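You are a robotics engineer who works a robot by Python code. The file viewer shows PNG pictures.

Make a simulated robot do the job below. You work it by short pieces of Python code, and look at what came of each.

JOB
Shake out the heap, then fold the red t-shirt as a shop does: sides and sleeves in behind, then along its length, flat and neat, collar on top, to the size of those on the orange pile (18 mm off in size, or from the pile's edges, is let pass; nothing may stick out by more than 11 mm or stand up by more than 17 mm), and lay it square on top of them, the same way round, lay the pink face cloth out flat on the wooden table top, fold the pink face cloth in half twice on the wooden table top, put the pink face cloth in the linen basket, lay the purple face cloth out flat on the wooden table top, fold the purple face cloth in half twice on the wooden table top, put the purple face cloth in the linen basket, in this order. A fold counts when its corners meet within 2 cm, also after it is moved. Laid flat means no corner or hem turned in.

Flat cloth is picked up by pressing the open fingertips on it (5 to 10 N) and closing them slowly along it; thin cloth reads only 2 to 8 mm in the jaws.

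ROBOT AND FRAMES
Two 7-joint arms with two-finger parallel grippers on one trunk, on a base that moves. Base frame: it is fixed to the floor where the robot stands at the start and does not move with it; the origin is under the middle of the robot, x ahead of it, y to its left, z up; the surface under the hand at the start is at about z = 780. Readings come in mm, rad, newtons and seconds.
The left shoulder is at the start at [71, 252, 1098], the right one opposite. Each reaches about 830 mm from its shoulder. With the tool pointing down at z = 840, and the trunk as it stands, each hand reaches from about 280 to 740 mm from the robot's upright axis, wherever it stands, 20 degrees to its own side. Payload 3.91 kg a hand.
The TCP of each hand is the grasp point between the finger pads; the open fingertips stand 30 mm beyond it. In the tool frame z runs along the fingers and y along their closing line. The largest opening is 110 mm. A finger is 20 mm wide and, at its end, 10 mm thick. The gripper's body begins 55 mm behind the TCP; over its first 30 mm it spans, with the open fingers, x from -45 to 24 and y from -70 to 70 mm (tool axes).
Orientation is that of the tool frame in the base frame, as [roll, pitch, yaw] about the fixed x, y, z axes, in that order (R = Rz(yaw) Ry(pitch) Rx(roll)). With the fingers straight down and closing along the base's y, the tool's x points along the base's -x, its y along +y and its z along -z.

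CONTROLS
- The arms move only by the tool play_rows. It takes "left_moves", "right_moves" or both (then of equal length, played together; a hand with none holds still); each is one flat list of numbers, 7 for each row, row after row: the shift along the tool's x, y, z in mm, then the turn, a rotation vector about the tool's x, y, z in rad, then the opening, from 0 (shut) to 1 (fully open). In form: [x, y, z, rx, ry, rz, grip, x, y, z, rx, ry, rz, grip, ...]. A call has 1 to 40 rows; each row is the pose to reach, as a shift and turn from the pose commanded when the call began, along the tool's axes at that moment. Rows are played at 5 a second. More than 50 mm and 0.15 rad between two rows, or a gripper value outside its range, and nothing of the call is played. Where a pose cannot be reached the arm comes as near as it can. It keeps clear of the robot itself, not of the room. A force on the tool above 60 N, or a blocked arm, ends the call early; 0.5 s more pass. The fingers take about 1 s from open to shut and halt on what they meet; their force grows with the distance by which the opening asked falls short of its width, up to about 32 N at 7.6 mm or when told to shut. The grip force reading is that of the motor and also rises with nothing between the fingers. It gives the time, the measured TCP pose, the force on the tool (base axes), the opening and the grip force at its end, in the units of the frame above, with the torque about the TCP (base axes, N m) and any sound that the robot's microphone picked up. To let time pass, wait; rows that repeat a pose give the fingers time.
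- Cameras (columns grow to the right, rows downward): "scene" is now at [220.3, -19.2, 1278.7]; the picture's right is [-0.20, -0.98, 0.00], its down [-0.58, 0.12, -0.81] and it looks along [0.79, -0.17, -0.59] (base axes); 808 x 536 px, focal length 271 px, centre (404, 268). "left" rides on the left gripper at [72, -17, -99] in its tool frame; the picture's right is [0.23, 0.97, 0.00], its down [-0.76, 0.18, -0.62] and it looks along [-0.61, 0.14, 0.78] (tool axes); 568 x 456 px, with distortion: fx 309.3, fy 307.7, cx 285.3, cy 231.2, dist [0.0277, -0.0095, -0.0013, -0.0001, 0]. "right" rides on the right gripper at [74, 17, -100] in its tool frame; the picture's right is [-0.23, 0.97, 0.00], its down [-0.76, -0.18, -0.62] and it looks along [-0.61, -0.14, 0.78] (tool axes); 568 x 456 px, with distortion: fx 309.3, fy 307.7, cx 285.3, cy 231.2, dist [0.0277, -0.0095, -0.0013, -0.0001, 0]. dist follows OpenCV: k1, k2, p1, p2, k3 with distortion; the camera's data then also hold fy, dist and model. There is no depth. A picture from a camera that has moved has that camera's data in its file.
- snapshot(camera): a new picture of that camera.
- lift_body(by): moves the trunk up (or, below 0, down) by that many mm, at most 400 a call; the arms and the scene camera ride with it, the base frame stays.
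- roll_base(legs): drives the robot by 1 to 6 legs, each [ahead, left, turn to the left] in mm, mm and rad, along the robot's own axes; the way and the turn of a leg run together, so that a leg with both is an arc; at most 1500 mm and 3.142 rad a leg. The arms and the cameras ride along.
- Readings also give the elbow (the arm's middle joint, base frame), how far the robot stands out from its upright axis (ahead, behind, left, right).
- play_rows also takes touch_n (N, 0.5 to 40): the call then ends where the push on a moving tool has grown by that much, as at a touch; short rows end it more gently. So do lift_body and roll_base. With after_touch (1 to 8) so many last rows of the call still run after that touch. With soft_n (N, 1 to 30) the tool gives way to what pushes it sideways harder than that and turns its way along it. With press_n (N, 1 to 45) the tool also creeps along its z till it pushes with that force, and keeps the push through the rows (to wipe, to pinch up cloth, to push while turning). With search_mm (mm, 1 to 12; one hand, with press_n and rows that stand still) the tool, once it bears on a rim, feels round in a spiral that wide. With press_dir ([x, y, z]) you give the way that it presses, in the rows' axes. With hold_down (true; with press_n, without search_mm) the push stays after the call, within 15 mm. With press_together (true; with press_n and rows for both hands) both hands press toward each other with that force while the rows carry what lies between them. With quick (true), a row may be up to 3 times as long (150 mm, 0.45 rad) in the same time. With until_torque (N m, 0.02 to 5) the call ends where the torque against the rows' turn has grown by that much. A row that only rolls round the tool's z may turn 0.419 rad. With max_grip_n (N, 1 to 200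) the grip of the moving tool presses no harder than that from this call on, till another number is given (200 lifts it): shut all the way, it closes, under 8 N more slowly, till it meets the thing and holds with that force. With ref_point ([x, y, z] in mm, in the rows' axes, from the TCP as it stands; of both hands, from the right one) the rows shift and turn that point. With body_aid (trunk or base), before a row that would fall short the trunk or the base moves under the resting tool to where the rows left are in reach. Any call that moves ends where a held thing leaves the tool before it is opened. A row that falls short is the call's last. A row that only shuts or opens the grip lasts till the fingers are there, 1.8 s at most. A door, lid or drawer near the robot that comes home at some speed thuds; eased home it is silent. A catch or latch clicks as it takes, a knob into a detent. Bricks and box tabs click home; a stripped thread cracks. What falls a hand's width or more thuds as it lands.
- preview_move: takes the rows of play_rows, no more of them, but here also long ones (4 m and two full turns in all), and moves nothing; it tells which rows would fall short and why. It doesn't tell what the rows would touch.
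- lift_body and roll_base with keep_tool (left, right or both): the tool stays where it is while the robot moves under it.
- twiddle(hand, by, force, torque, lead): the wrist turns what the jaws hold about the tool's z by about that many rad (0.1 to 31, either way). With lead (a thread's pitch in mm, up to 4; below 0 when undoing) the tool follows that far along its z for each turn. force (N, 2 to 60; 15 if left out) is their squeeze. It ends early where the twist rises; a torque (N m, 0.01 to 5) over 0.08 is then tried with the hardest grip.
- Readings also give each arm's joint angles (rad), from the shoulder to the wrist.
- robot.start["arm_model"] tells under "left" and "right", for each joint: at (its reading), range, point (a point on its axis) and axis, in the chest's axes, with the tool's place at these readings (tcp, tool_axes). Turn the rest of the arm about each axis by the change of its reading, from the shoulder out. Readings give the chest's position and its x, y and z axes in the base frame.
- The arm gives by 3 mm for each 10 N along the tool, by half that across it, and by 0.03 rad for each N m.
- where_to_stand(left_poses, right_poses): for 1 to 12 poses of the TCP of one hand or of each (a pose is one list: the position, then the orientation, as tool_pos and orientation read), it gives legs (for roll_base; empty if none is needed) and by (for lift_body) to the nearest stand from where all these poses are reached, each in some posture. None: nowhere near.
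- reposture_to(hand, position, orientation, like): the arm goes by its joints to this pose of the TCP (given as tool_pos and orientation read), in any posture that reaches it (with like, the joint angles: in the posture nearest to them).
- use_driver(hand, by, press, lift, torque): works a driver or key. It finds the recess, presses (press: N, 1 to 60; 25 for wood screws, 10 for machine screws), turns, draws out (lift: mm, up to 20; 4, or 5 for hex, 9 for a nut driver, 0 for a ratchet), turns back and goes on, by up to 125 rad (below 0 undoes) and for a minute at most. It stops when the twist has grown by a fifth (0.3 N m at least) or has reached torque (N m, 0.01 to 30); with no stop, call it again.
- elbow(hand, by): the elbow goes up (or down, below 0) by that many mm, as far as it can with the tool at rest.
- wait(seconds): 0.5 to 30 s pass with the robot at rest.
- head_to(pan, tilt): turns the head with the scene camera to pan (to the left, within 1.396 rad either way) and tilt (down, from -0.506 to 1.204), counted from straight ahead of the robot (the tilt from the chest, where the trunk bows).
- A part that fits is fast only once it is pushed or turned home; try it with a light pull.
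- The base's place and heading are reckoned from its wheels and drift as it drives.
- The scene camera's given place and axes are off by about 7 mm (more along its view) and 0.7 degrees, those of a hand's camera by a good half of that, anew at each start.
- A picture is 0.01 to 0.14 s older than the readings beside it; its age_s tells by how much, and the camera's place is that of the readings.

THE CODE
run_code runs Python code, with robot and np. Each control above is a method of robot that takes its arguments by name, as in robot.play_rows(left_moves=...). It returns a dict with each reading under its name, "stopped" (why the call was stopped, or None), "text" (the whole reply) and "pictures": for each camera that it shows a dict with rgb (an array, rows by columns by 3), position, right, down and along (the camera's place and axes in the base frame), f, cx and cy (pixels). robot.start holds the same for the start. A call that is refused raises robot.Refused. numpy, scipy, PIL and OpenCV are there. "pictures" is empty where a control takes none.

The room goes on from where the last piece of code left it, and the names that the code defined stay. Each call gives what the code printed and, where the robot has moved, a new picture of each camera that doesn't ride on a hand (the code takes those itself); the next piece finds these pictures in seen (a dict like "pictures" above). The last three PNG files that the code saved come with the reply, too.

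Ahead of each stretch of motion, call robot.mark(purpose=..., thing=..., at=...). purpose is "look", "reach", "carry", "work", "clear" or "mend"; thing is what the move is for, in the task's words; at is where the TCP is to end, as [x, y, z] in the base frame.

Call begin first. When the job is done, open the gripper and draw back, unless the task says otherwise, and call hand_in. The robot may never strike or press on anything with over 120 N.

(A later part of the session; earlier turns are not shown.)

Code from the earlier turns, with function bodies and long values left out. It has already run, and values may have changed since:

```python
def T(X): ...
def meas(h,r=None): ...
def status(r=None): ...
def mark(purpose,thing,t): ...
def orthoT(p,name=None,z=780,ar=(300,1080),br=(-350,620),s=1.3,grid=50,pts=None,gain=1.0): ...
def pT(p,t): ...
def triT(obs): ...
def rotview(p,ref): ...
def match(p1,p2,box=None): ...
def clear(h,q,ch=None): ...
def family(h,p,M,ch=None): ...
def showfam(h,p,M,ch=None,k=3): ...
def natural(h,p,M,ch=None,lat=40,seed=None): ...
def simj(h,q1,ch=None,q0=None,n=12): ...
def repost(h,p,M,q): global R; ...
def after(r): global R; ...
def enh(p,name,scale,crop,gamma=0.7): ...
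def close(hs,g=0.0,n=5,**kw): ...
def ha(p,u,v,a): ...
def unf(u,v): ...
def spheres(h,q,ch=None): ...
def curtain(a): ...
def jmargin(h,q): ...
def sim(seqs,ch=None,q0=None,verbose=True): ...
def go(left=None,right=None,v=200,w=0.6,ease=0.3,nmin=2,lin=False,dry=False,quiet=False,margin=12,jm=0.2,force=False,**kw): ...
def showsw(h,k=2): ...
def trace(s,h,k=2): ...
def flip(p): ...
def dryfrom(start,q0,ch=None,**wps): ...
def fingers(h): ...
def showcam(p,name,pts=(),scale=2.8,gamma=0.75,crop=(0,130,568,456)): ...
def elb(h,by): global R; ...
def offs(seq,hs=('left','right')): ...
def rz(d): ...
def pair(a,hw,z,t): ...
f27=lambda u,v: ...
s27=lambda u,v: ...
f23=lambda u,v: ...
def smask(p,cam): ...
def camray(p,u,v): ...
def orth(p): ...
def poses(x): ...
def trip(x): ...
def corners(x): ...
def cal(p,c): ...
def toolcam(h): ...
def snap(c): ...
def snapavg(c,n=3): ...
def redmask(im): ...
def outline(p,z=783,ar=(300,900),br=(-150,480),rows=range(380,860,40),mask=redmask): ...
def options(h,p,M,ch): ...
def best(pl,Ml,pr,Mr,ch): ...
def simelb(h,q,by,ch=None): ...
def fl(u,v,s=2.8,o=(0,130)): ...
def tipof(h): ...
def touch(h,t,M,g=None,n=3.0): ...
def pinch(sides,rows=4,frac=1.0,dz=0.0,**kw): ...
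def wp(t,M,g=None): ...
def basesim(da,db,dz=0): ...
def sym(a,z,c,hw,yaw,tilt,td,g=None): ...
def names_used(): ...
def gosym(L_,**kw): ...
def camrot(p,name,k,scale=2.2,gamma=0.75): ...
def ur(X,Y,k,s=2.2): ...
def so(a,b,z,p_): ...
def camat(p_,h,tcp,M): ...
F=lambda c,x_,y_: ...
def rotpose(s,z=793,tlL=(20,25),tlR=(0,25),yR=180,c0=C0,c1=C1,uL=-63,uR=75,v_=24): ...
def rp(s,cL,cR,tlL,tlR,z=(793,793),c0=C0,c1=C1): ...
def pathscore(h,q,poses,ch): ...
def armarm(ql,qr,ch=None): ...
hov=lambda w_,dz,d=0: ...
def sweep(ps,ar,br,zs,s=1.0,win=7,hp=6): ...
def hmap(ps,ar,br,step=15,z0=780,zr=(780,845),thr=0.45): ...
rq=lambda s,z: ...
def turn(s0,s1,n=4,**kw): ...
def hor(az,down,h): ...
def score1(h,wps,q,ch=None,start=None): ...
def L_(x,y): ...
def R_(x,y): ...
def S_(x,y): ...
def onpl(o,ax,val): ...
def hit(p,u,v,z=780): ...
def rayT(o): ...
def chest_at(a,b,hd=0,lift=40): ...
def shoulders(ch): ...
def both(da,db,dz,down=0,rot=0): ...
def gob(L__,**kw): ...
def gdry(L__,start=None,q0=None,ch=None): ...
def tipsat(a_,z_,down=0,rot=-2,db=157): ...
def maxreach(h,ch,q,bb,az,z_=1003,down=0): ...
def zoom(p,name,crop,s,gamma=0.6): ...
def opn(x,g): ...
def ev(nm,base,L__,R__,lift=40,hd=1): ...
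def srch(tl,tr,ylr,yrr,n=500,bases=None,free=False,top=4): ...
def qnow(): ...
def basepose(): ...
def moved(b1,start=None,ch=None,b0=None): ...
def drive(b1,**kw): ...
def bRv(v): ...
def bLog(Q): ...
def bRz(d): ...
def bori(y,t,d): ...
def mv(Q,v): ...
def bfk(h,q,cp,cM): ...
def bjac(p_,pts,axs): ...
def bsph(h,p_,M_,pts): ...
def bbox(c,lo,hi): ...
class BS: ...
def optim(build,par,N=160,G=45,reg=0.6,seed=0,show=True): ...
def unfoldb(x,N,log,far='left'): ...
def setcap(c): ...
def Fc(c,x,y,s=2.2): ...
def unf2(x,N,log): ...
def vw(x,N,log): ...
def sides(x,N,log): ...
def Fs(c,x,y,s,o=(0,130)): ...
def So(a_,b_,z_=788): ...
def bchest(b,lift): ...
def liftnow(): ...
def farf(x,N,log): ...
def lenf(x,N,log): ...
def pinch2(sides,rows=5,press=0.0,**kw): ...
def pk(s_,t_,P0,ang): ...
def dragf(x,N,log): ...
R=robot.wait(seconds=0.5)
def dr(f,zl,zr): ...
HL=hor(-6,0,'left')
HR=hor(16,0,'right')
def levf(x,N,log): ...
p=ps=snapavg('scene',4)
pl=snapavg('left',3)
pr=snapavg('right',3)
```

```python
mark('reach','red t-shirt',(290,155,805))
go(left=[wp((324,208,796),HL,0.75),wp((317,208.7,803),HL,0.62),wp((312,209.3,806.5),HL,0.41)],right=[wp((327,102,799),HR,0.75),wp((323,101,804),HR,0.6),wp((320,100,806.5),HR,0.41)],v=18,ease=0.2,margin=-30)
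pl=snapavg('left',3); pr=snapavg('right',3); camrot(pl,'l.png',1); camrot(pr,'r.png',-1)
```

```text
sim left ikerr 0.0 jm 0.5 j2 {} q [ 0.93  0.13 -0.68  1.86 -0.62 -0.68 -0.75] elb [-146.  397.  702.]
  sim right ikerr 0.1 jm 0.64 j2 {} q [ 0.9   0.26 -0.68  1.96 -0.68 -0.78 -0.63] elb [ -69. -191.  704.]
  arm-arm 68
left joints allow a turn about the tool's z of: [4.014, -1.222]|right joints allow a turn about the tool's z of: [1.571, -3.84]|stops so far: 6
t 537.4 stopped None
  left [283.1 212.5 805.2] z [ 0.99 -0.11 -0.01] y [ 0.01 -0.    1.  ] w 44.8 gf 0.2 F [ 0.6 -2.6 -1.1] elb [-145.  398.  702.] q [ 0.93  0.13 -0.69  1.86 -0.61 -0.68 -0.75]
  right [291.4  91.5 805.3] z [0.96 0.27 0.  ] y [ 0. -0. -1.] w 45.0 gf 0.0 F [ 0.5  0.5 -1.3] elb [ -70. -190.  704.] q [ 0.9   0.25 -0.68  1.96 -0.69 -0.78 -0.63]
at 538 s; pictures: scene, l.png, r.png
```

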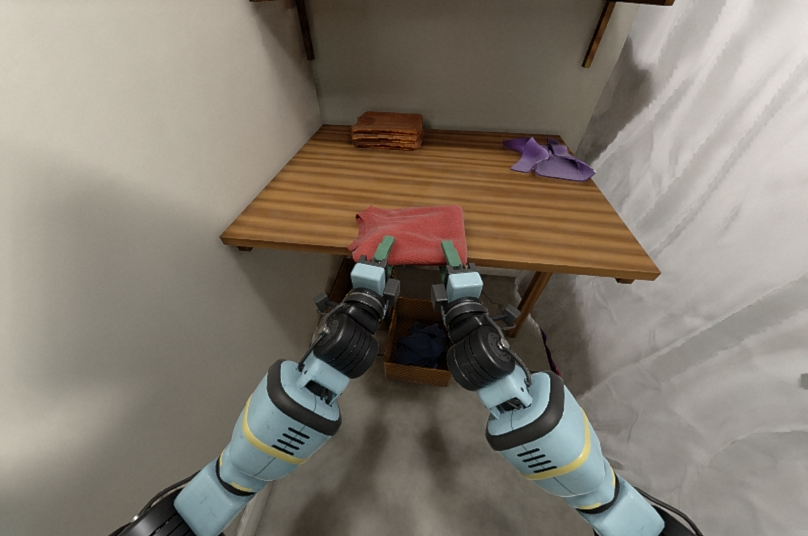

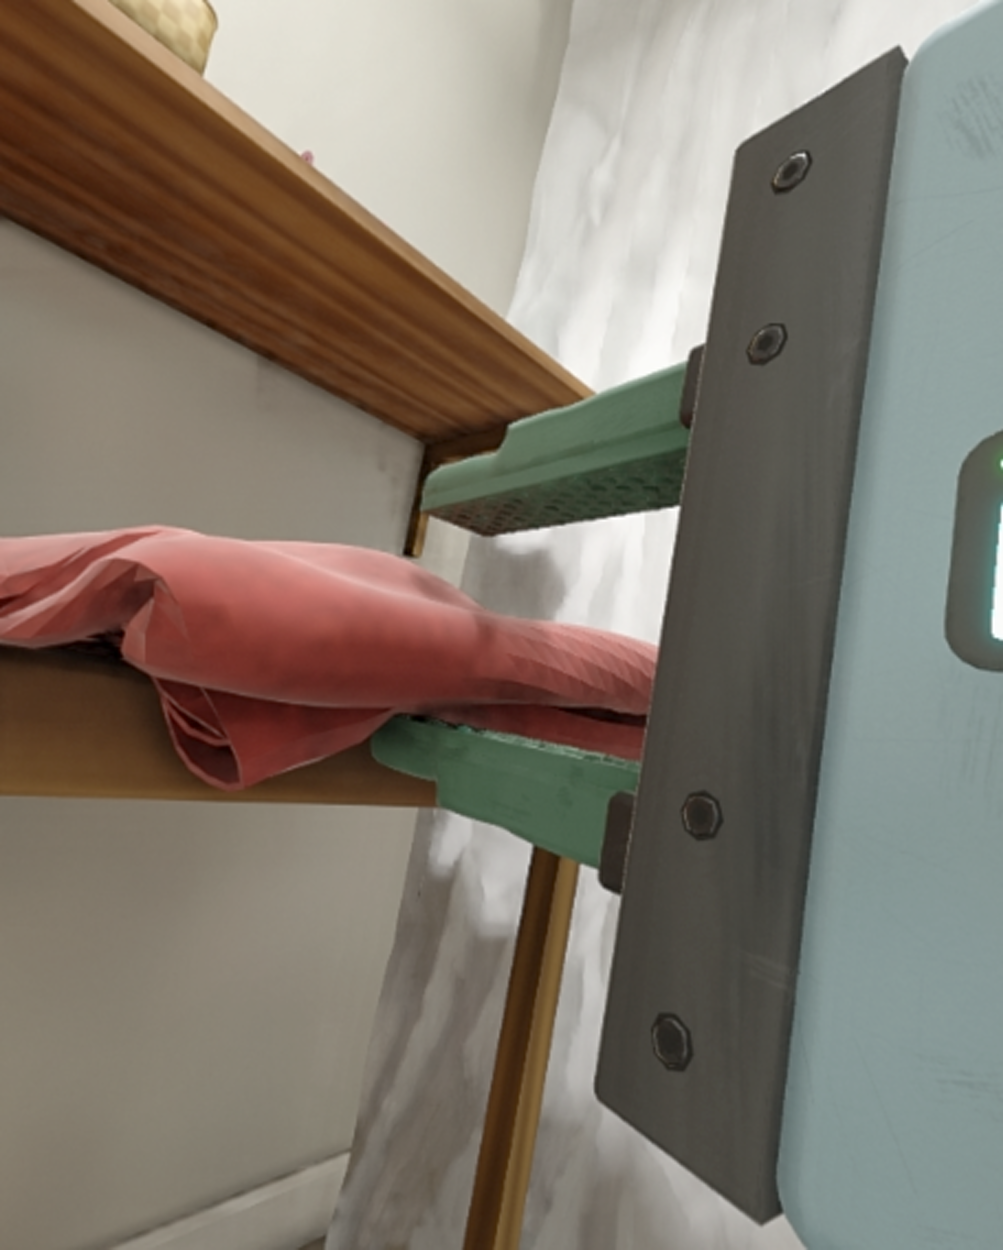

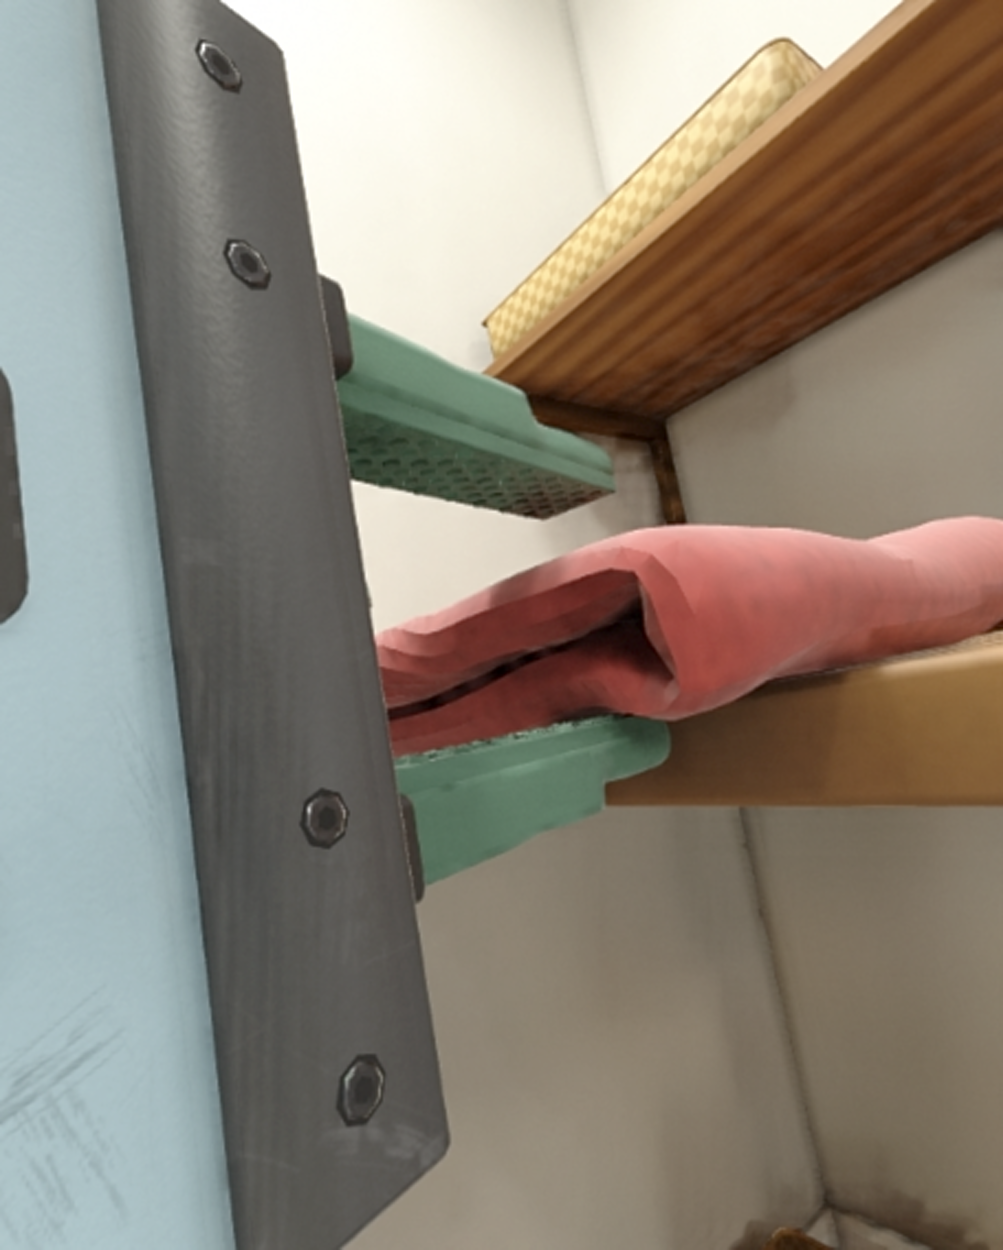

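```python
go(left=[wp((334,207,806),HL,0.41)],right=[wp((339,105.4,806),HR,0.41)],v=20,ease=0.01,touch_n=2.5,margin=-30)
print(tipof('left'),tipof('right'))
pl=snapavg('left',3); pr=snapavg('right',3); camrot(pl,'l.png',1); camrot(pr,'r.png',-1)
```

```text
sim left ikerr 0.0 jm 0.5 j2 {} q [ 0.98  0.1  -0.68  1.78 -0.62 -0.65 -0.74] elb [-129.  390.  708.]
  sim right ikerr 0.0 jm 0.64 j2 {} q [ 0.94  0.24 -0.67  1.89 -0.67 -0.76 -0.62] elb [ -57. -183.  708.]
  arm-arm 64
left joints allow a turn about the tool's z of: [4.014, -1.222]|right joints allow a turn about the tool's z of: [1.571, -3.84]|stops so far: 6|stopped in row 6 (right hand): the force on the tool changed by as much as was asked; the commanded pose now lies on the row's line, as far along as the tool got
t 539.4 stopped stopped in row 6 (right hand): the force on the tool changed by as much as was asked; the commanded pose now lies on the row's line, as far along as the tool got
  left [299.5 210.5 804.9] z [ 0.99 -0.11 -0.01] y [ 0.01 -0.    1.  ] w 44.8 gf 0.1 F [-0.  -2.3 -1. ] elb [-132.  392.  706.] q [ 0.96  0.11 -0.68  1.79 -0.61 -0.65 -0.74]
  right [306.3  95.5 804.6] z [0.96 0.27 0.  ] y [ 0. -0. -1.] w 45.0 gf 0.3 F [ 0.1  0.6 -1.5] elb [ -61. -184.  707.] q [ 0.93  0.24 -0.67  1.9  -0.68 -0.76 -0.62]
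[329.32 207.38 804.9 ] [335.13 103.76 804.6 ]
at 539 s; pictures: scene, l.png, r.png
```

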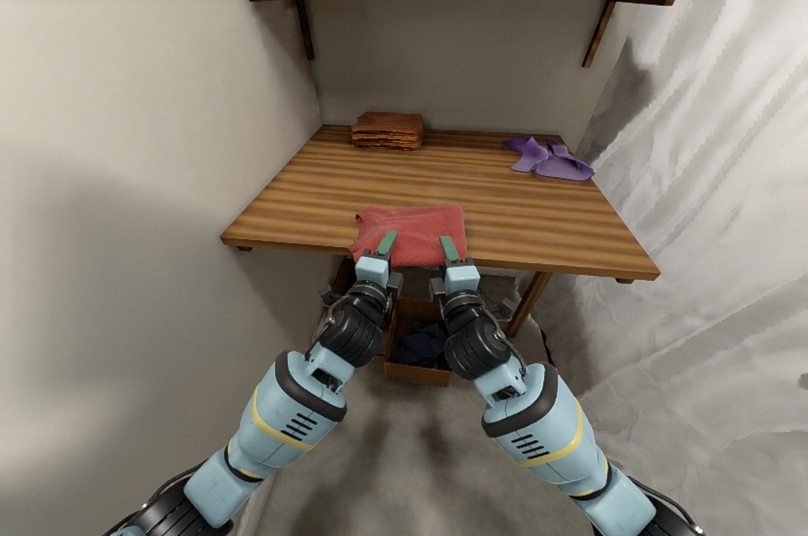

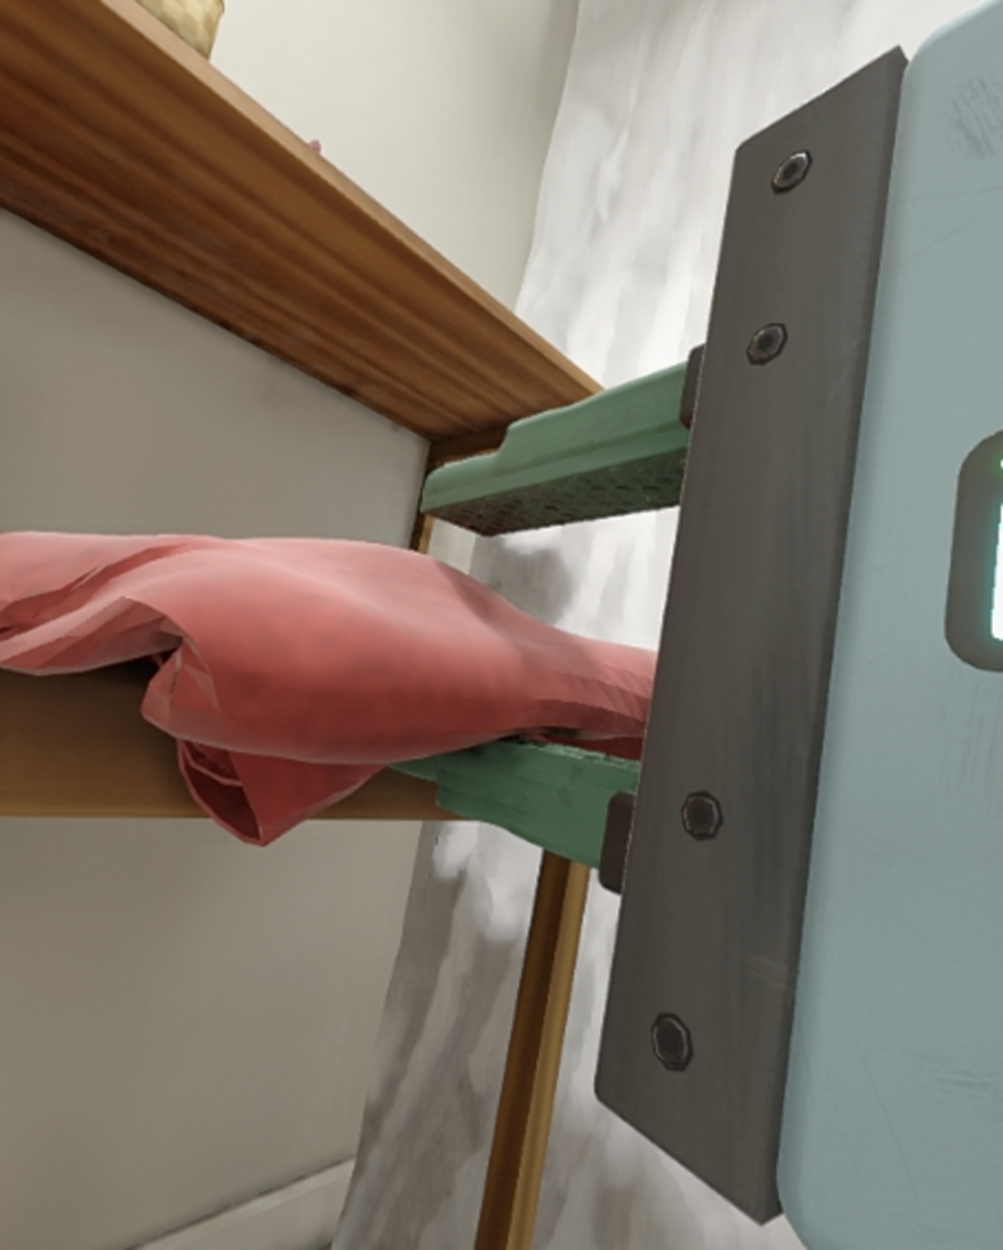

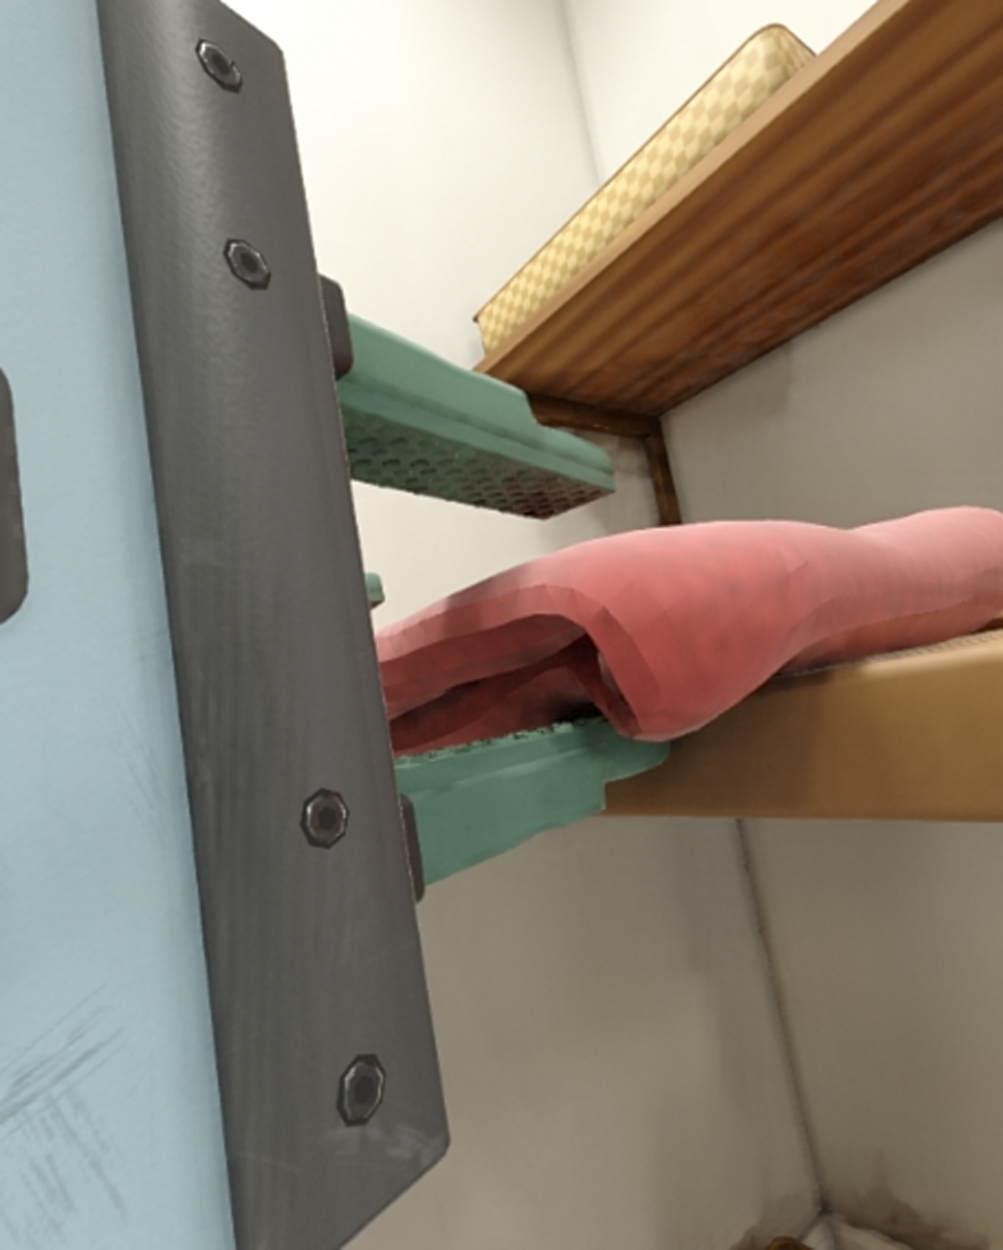

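```python
mark('work','red t-shirt',(258,155,790))
go(left=[wp((328,207.5,797),HL,0.25),wp((328,207.5,789.5),HL,0.08),wp((328,207.5,789),HL,0.0),wp((327.5,207.5,789),HL,0.0)],right=[wp((333,103.2,797),HR,0.25),wp((333,103.2,789.5),HR,0.08),wp((333,103.2,789),HR,0.0),wp((332.5,103.2,789),HR,0.0)],v=16,ease=0.3,margin=-30,quiet=True)
print(R['left_grip_width'],R['right_grip_width'],R['left_grasp_force'],R['right_grasp_force'])
go(left=[wp((287,206.5,791),HL,0.0)],right=[wp((292,102.2,791),HR,0.0)],v=60,margin=-30)
pl=snapavg('left',3); pr=snapavg('right',3); camrot(pl,'l.png',1); camrot(pr,'r.png',-1)
p=ps=snapavg('scene',4); zoom(p,'s.png',(300,170,520,340),5,0.8)
```

```text
left joints allow a turn about the tool's z of: [4.014, -1.222]|right joints allow a turn about the tool's z of: [1.571, -3.84]|stops so far: 6
9.2 8.8 31.5 26.8
  sim left ikerr 0.2 jm 0.5 j2 {} q [ 0.84  0.13 -0.69  1.91 -0.69 -0.66 -0.73] elb [-173.  394.  692.]
  sim right ikerr 0.2 jm 0.61 j4 {} q [ 0.81  0.25 -0.69  2.   -0.77 -0.77 -0.61] elb [ -97. -192.  694.]
  arm-arm 67
left joints allow a turn about the tool's z of: [3.84, -1.222]|right joints allow a turn about the tool's z of: [1.571, -3.84]|stops so far: 6
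t 543.2 stopped None
  left [256.6 209.7 790.7] z [ 0.99 -0.11  0.  ] y [-0. -0.  1.] w 9.2 gf 31.6 F [ 0.8 -3.2 -0.9] elb [-174.  395.  692.] q [ 0.84  0.13 -0.69  1.91 -0.68 -0.65 -0.74]
  right [262.8  94.  790.8] z [0.96 0.27 0.01] y [ 0.01 -0.01 -1.  ] w 8.8 gf 27.1 F [ 0.8  1.3 -1.3] elb [ -99. -190.  694.] q [ 0.81  0.24 -0.69  2.   -0.78 -0.77 -0.61]
at 545 s; pictures: scene, l.png, r.png, s.png
```

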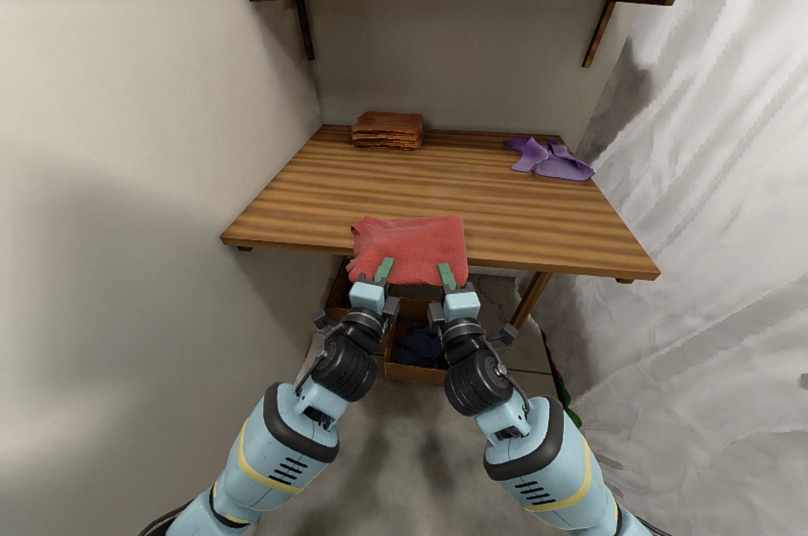

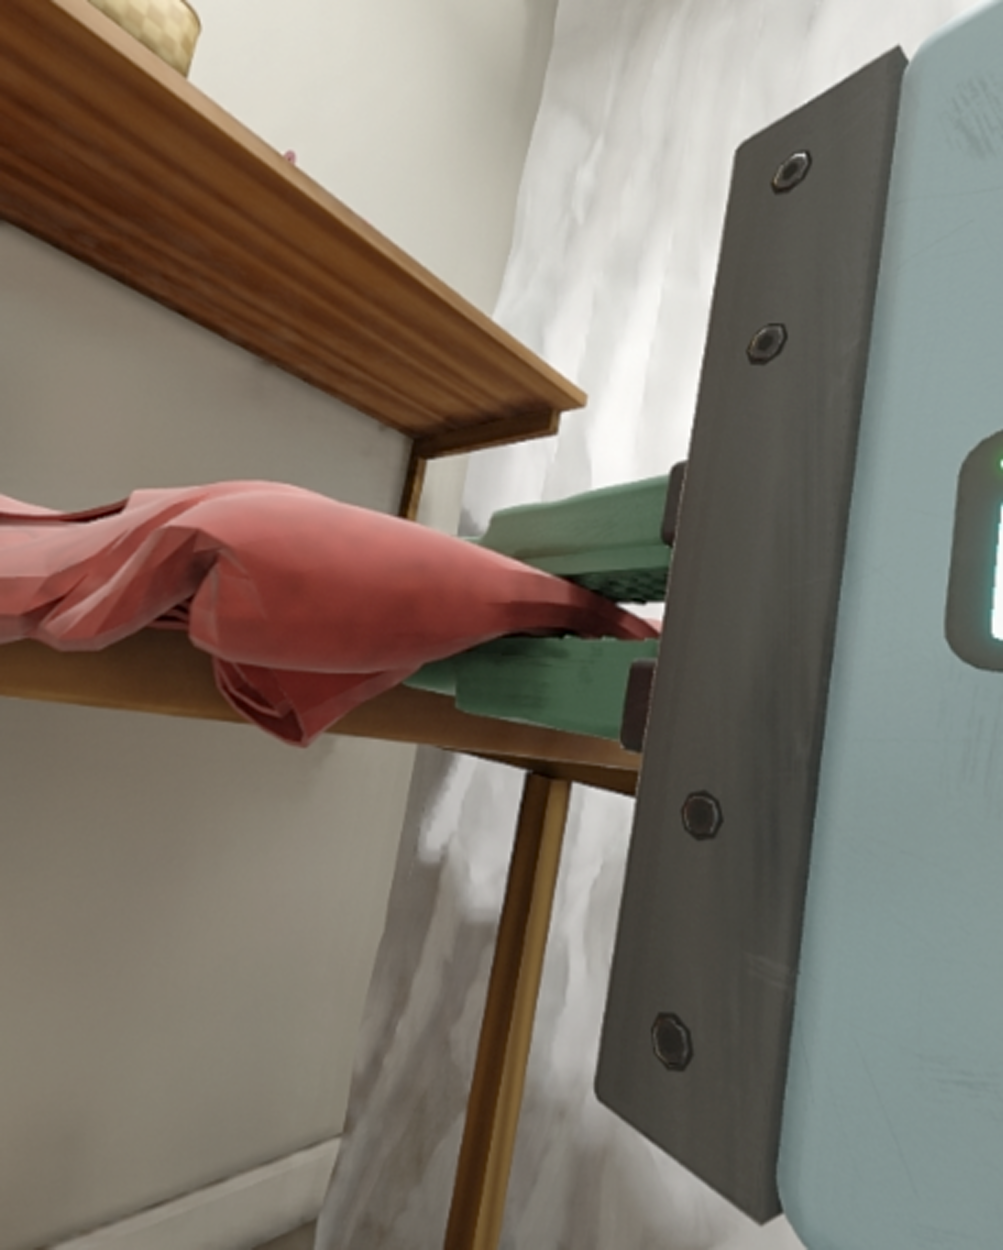

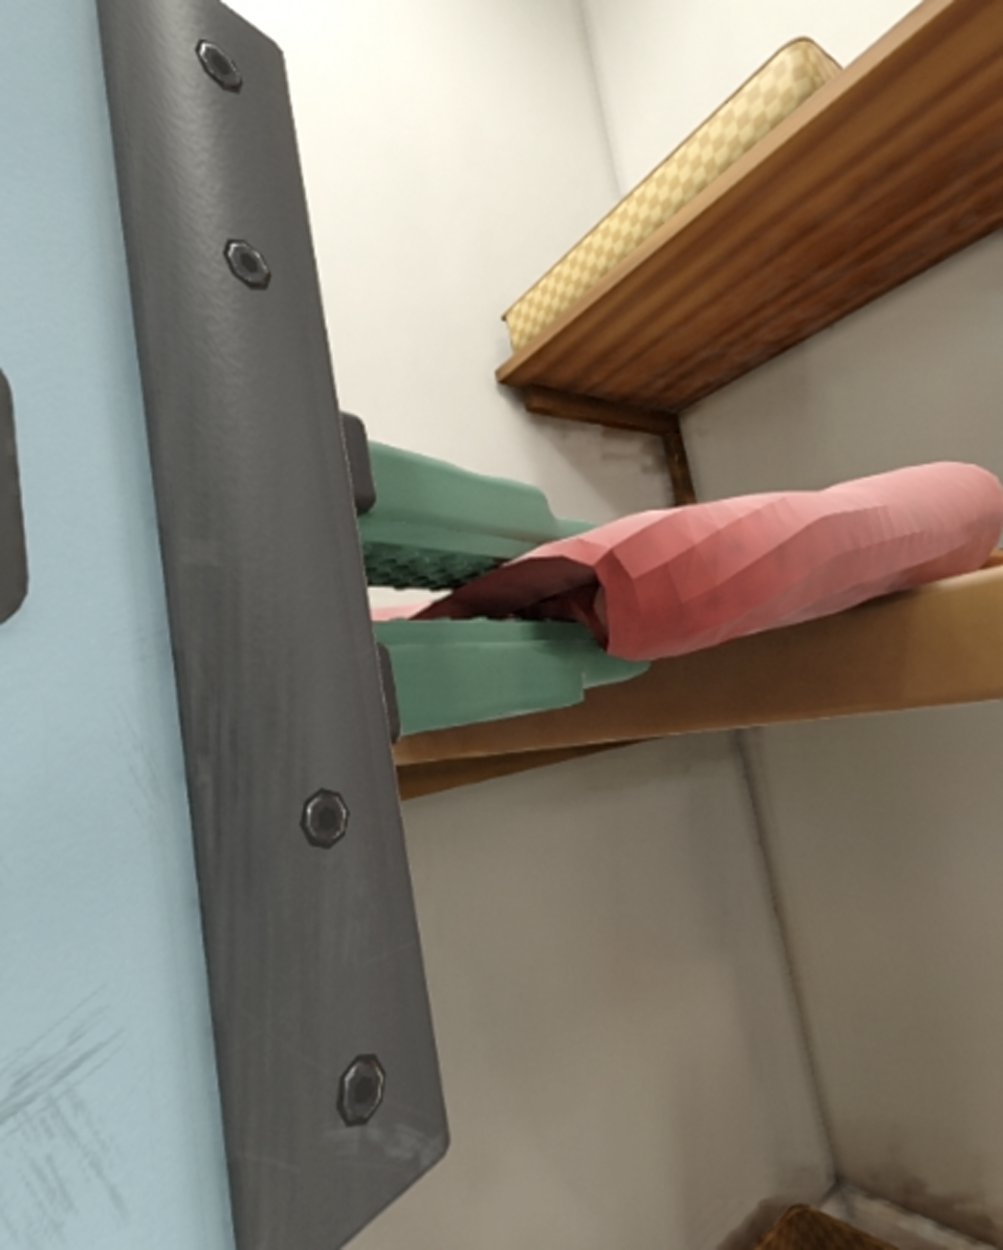

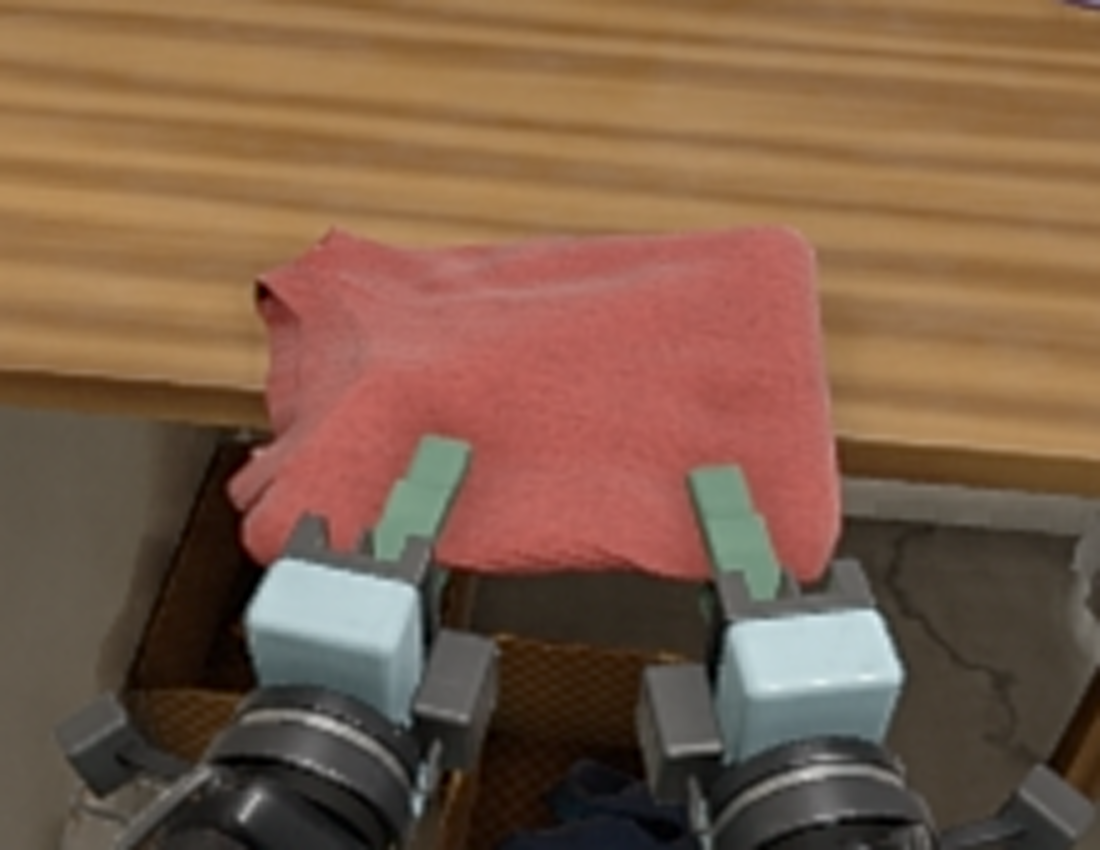

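```python
def ontool(o,h,xval):
    X0,d=rayT(o); p_,M_=meas(h); X=M_.T@(X0-p_); dd=M_.T@d; return (X+dd*(xval-X[0])/dd[0]).round(1)
for nm,o in dict(edge_top=L_(556,574),edge_low=L_(505,633),edge_far=L_(640,622),root=L_(668,510),rootlow=L_(625,700),tip=L_(402,682),step=L_(457,700)).items(): print(nm,ontool(o,'left',10),ontool(o,'left',-10))
for nm,o in dict(edge_top=R_(510,562),edge_far=R_(440,600),root=R_(372,470),rootlow=R_(397,700),tip=R_(648,662),step=R_(582,690)).items(): print(nm,ontool(o,'right',10),ontool(o,'right',-10))
```

```text
edge_top [ 10.    3.6 -27.5] [-10.   10.3  -4.3]
edge_low [ 10.   -6.1 -17.2] [-10.   -2.2   9. ]
edge_far [ 10.   -4.  -46.1] [-10.    0.5 -28.4]
root [ 10.   11.4 -47.9] [-10.   20.4 -30.7]
rootlow [ 10.  -14.6 -45.6] [-10.  -13.2 -27.7]
tip [ 10.  -16.6  13.3] [-10.  -15.8  48.4]
step [ 10.  -18.3  -7. ] [-10.  -18.   22.2]
edge_top [10.  -6.6 -7.9] [-10.  -14.8  20.3]
edge_far [ 10.    0.3 -26.2] [-10.   -5.6  -3.9]
root [ 10.  -17.2 -35.1] [-10.  -28.8 -15.7]
rootlow [ 10.   13.5 -37.3] [-10.   11.7 -18.6]
tip [10.  11.6 33.8] [-10.    9.3  75.3]
step [10.  15.4  6.2] [-10.   14.3  38.9]
at 545 s; pictures: none, as the robot has not moved
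```

```python
mark('reach','red t-shirt',(300,98,790))
go(right=[wp((292,102.2,796),HR,0.2),wp((293,102.4,807),HR,0.44),wp((329,107,807),HR,0.44)],v=40,margin=-30,quiet=True)
pr=snapavg('right',3); camrot(pr,'r.png',-1); pl=snapavg('left',3); camrot(pl,'l.png',1)
p=ps=snapavg('scene',4); zoom(p,'s.png',(300,170,520,340),5,0.8); status()
```

```text
right joints allow a turn about the tool's z of: [1.571, -3.84]|stops so far: 6
t 547.0 stopped None
  left [256.7 209.4 790.9] z [ 0.99 -0.11  0.  ] y [-0. -0.  1.] w 9.2 gf 31.6 F [ 1.5 -3.1 -0.9] elb [-173.  394.  692.] q [ 0.84  0.13 -0.69  1.91 -0.69 -0.65 -0.74]
  right [299.8  98.9 807.8] z [0.96 0.27 0.01] y [ 0.01 -0.   -1.  ] w 47.8 gf 0.2 F [-1.2  1.  -1.3] elb [ -65. -180.  704.] q [ 0.92  0.22 -0.67  1.92 -0.69 -0.76 -0.64]
at 549 s; pictures: scene, r.png, l.png, s.png
```

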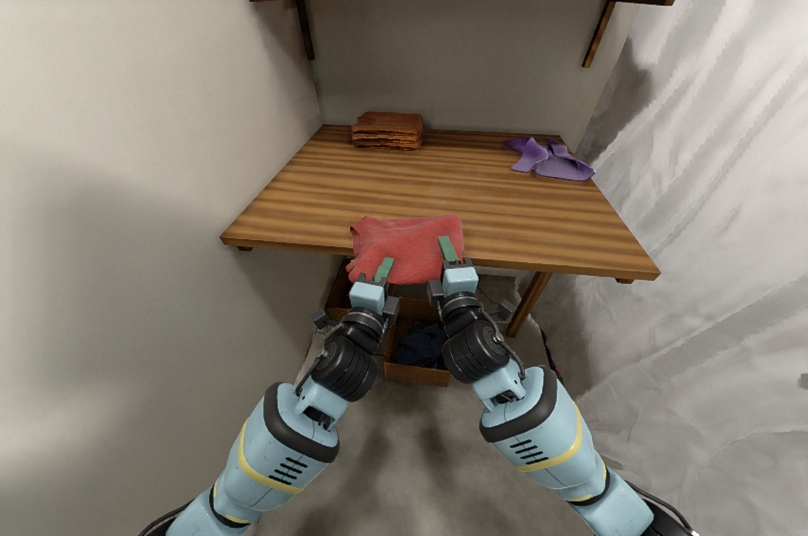

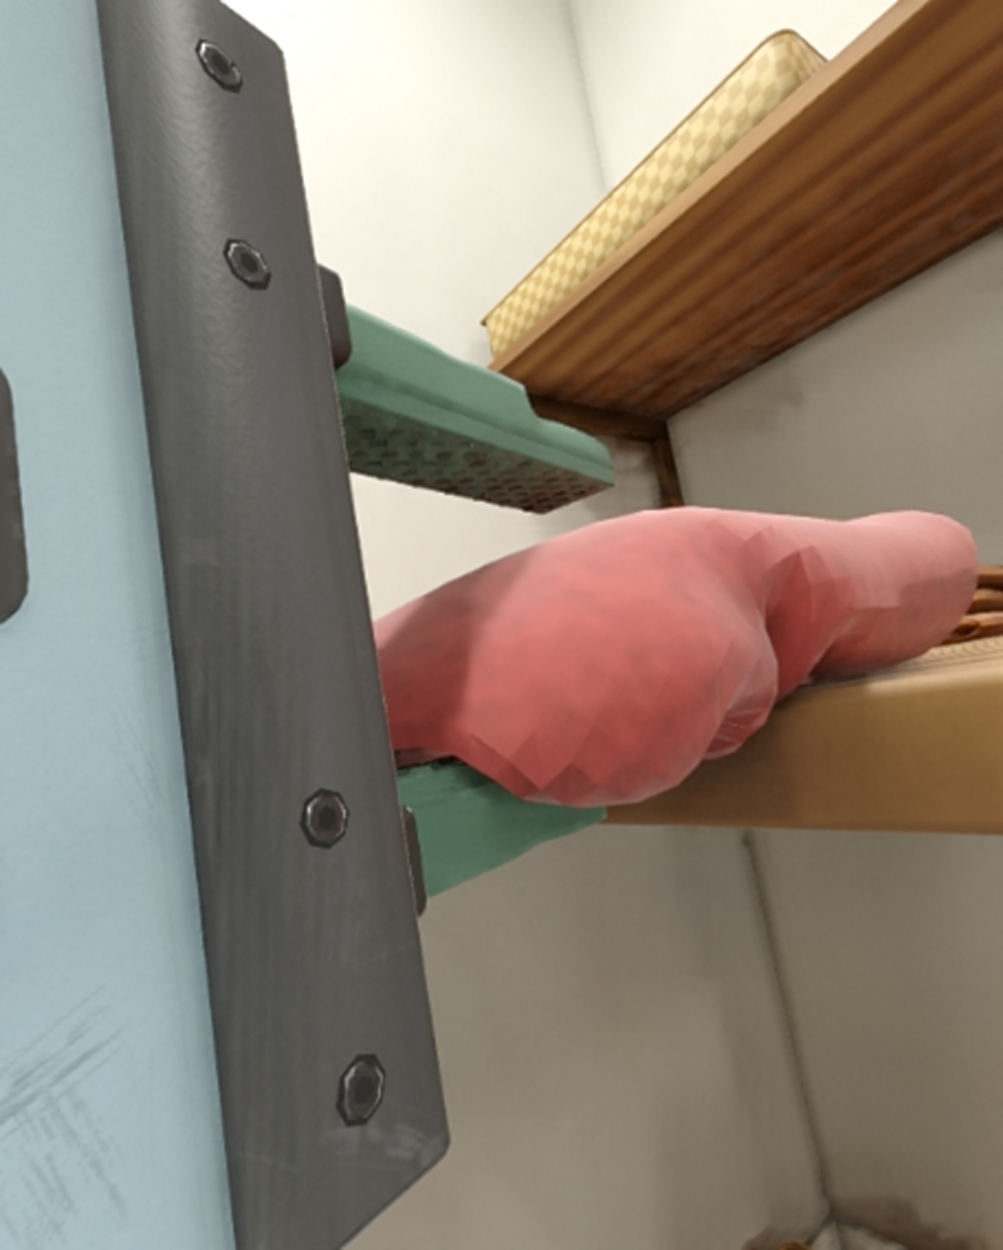

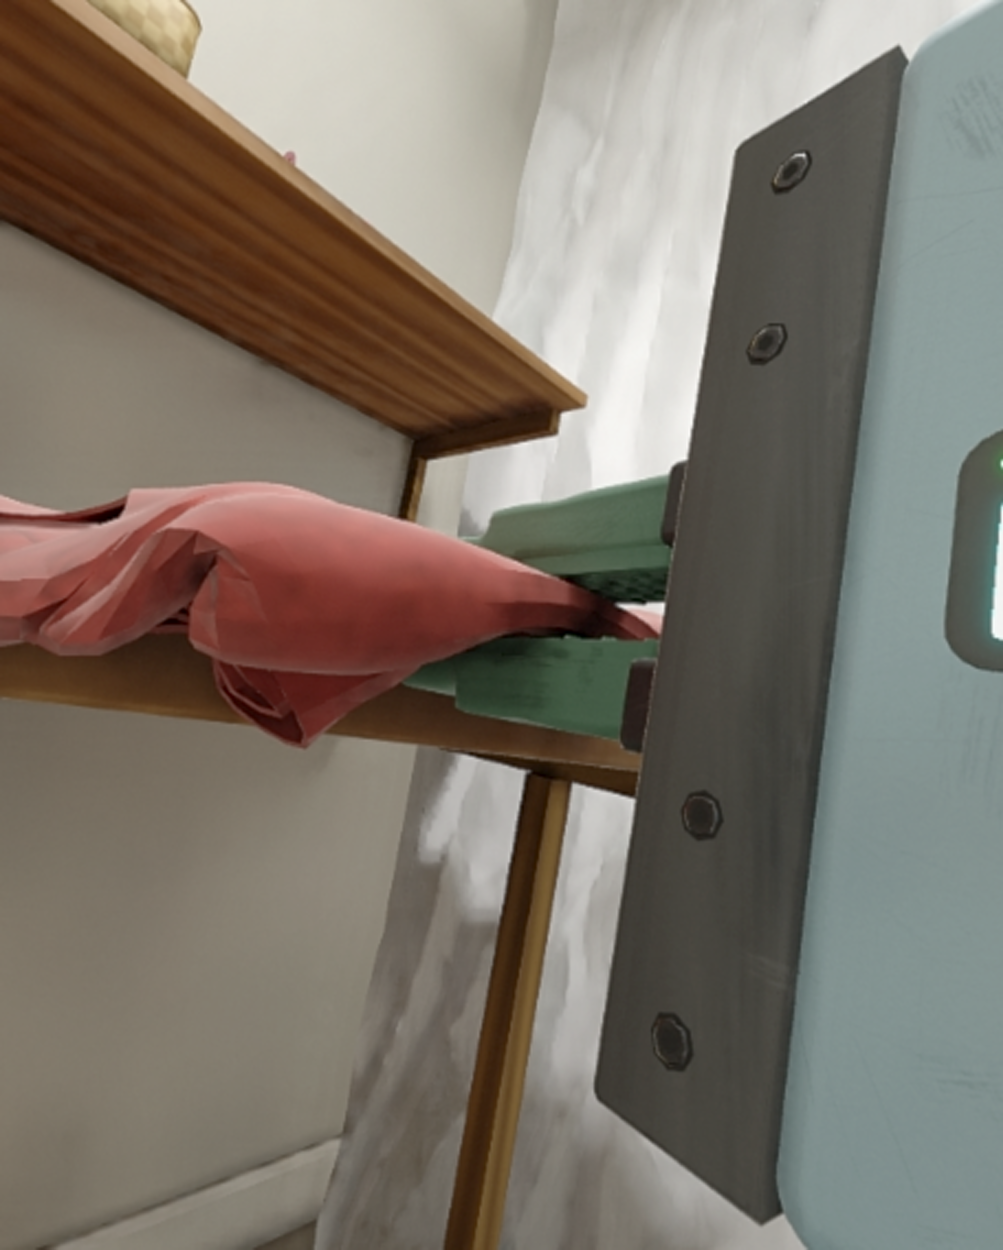

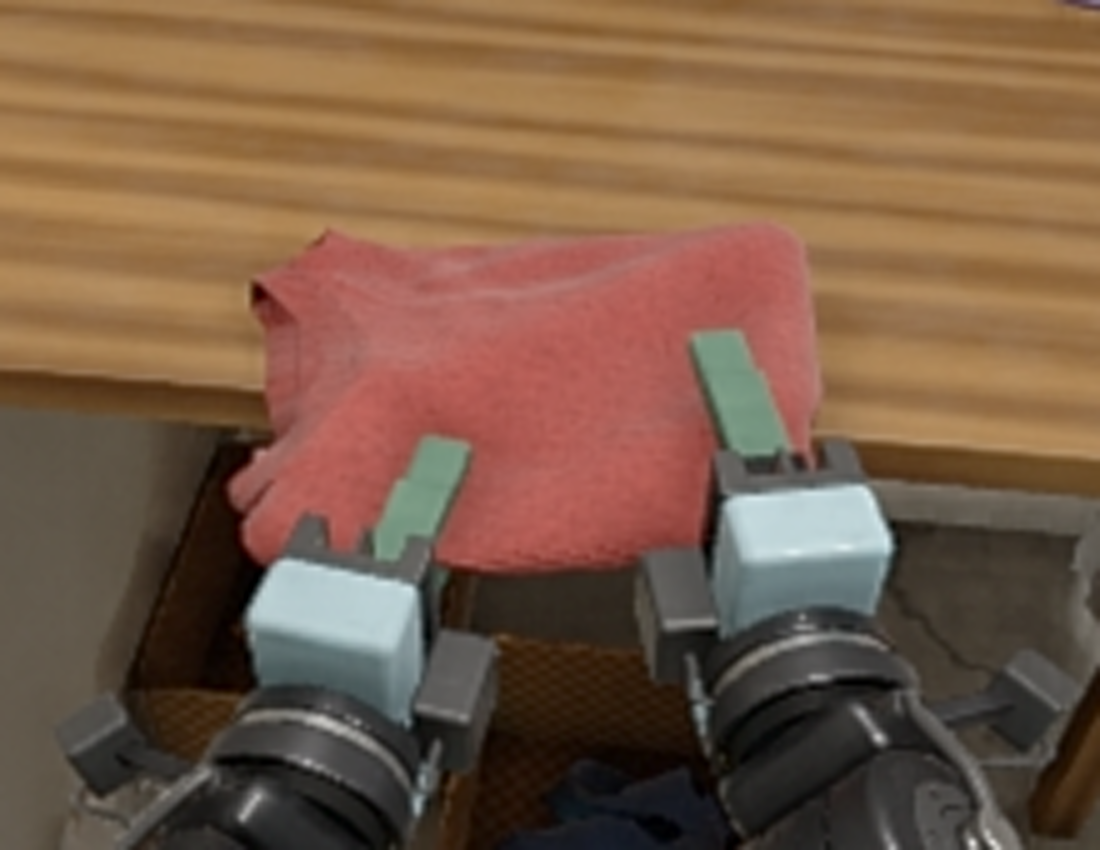

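```python
mark('mend','red t-shirt',(288,96,805))
go(right=[wp((316,104,805),HR,0.44)],v=30,margin=-30,quiet=True)
pr=snapavg('right',3); camrot(pr,'r.png',-1)
p=ps=snapavg('scene',4); zoom(p,'s.png',(300,170,520,340),5,0.8); status()
```

```text
right joints allow a turn about the tool's z of: [1.571, -3.84]|stops so far: 6
t 549.9 stopped None
  left [256.7 209.6 790.9] z [ 0.99 -0.11  0.  ] y [-0. -0.  1.] w 9.2 gf 32.4 F [ 0.8 -2.8 -1. ] elb [-174.  395.  692.] q [ 0.84  0.13 -0.69  1.91 -0.68 -0.65 -0.74]
  right [287.8  95.8 805. ] z [0.96 0.27 0.  ] y [ 0.01 -0.   -1.  ] w 47.8 gf 0.2 F [ 0.6  0.5 -1. ] elb [ -75. -184.  701.] q [ 0.88  0.23 -0.67  1.96 -0.7  -0.77 -0.65]
at 550 s; pictures: scene, r.png, s.png
```

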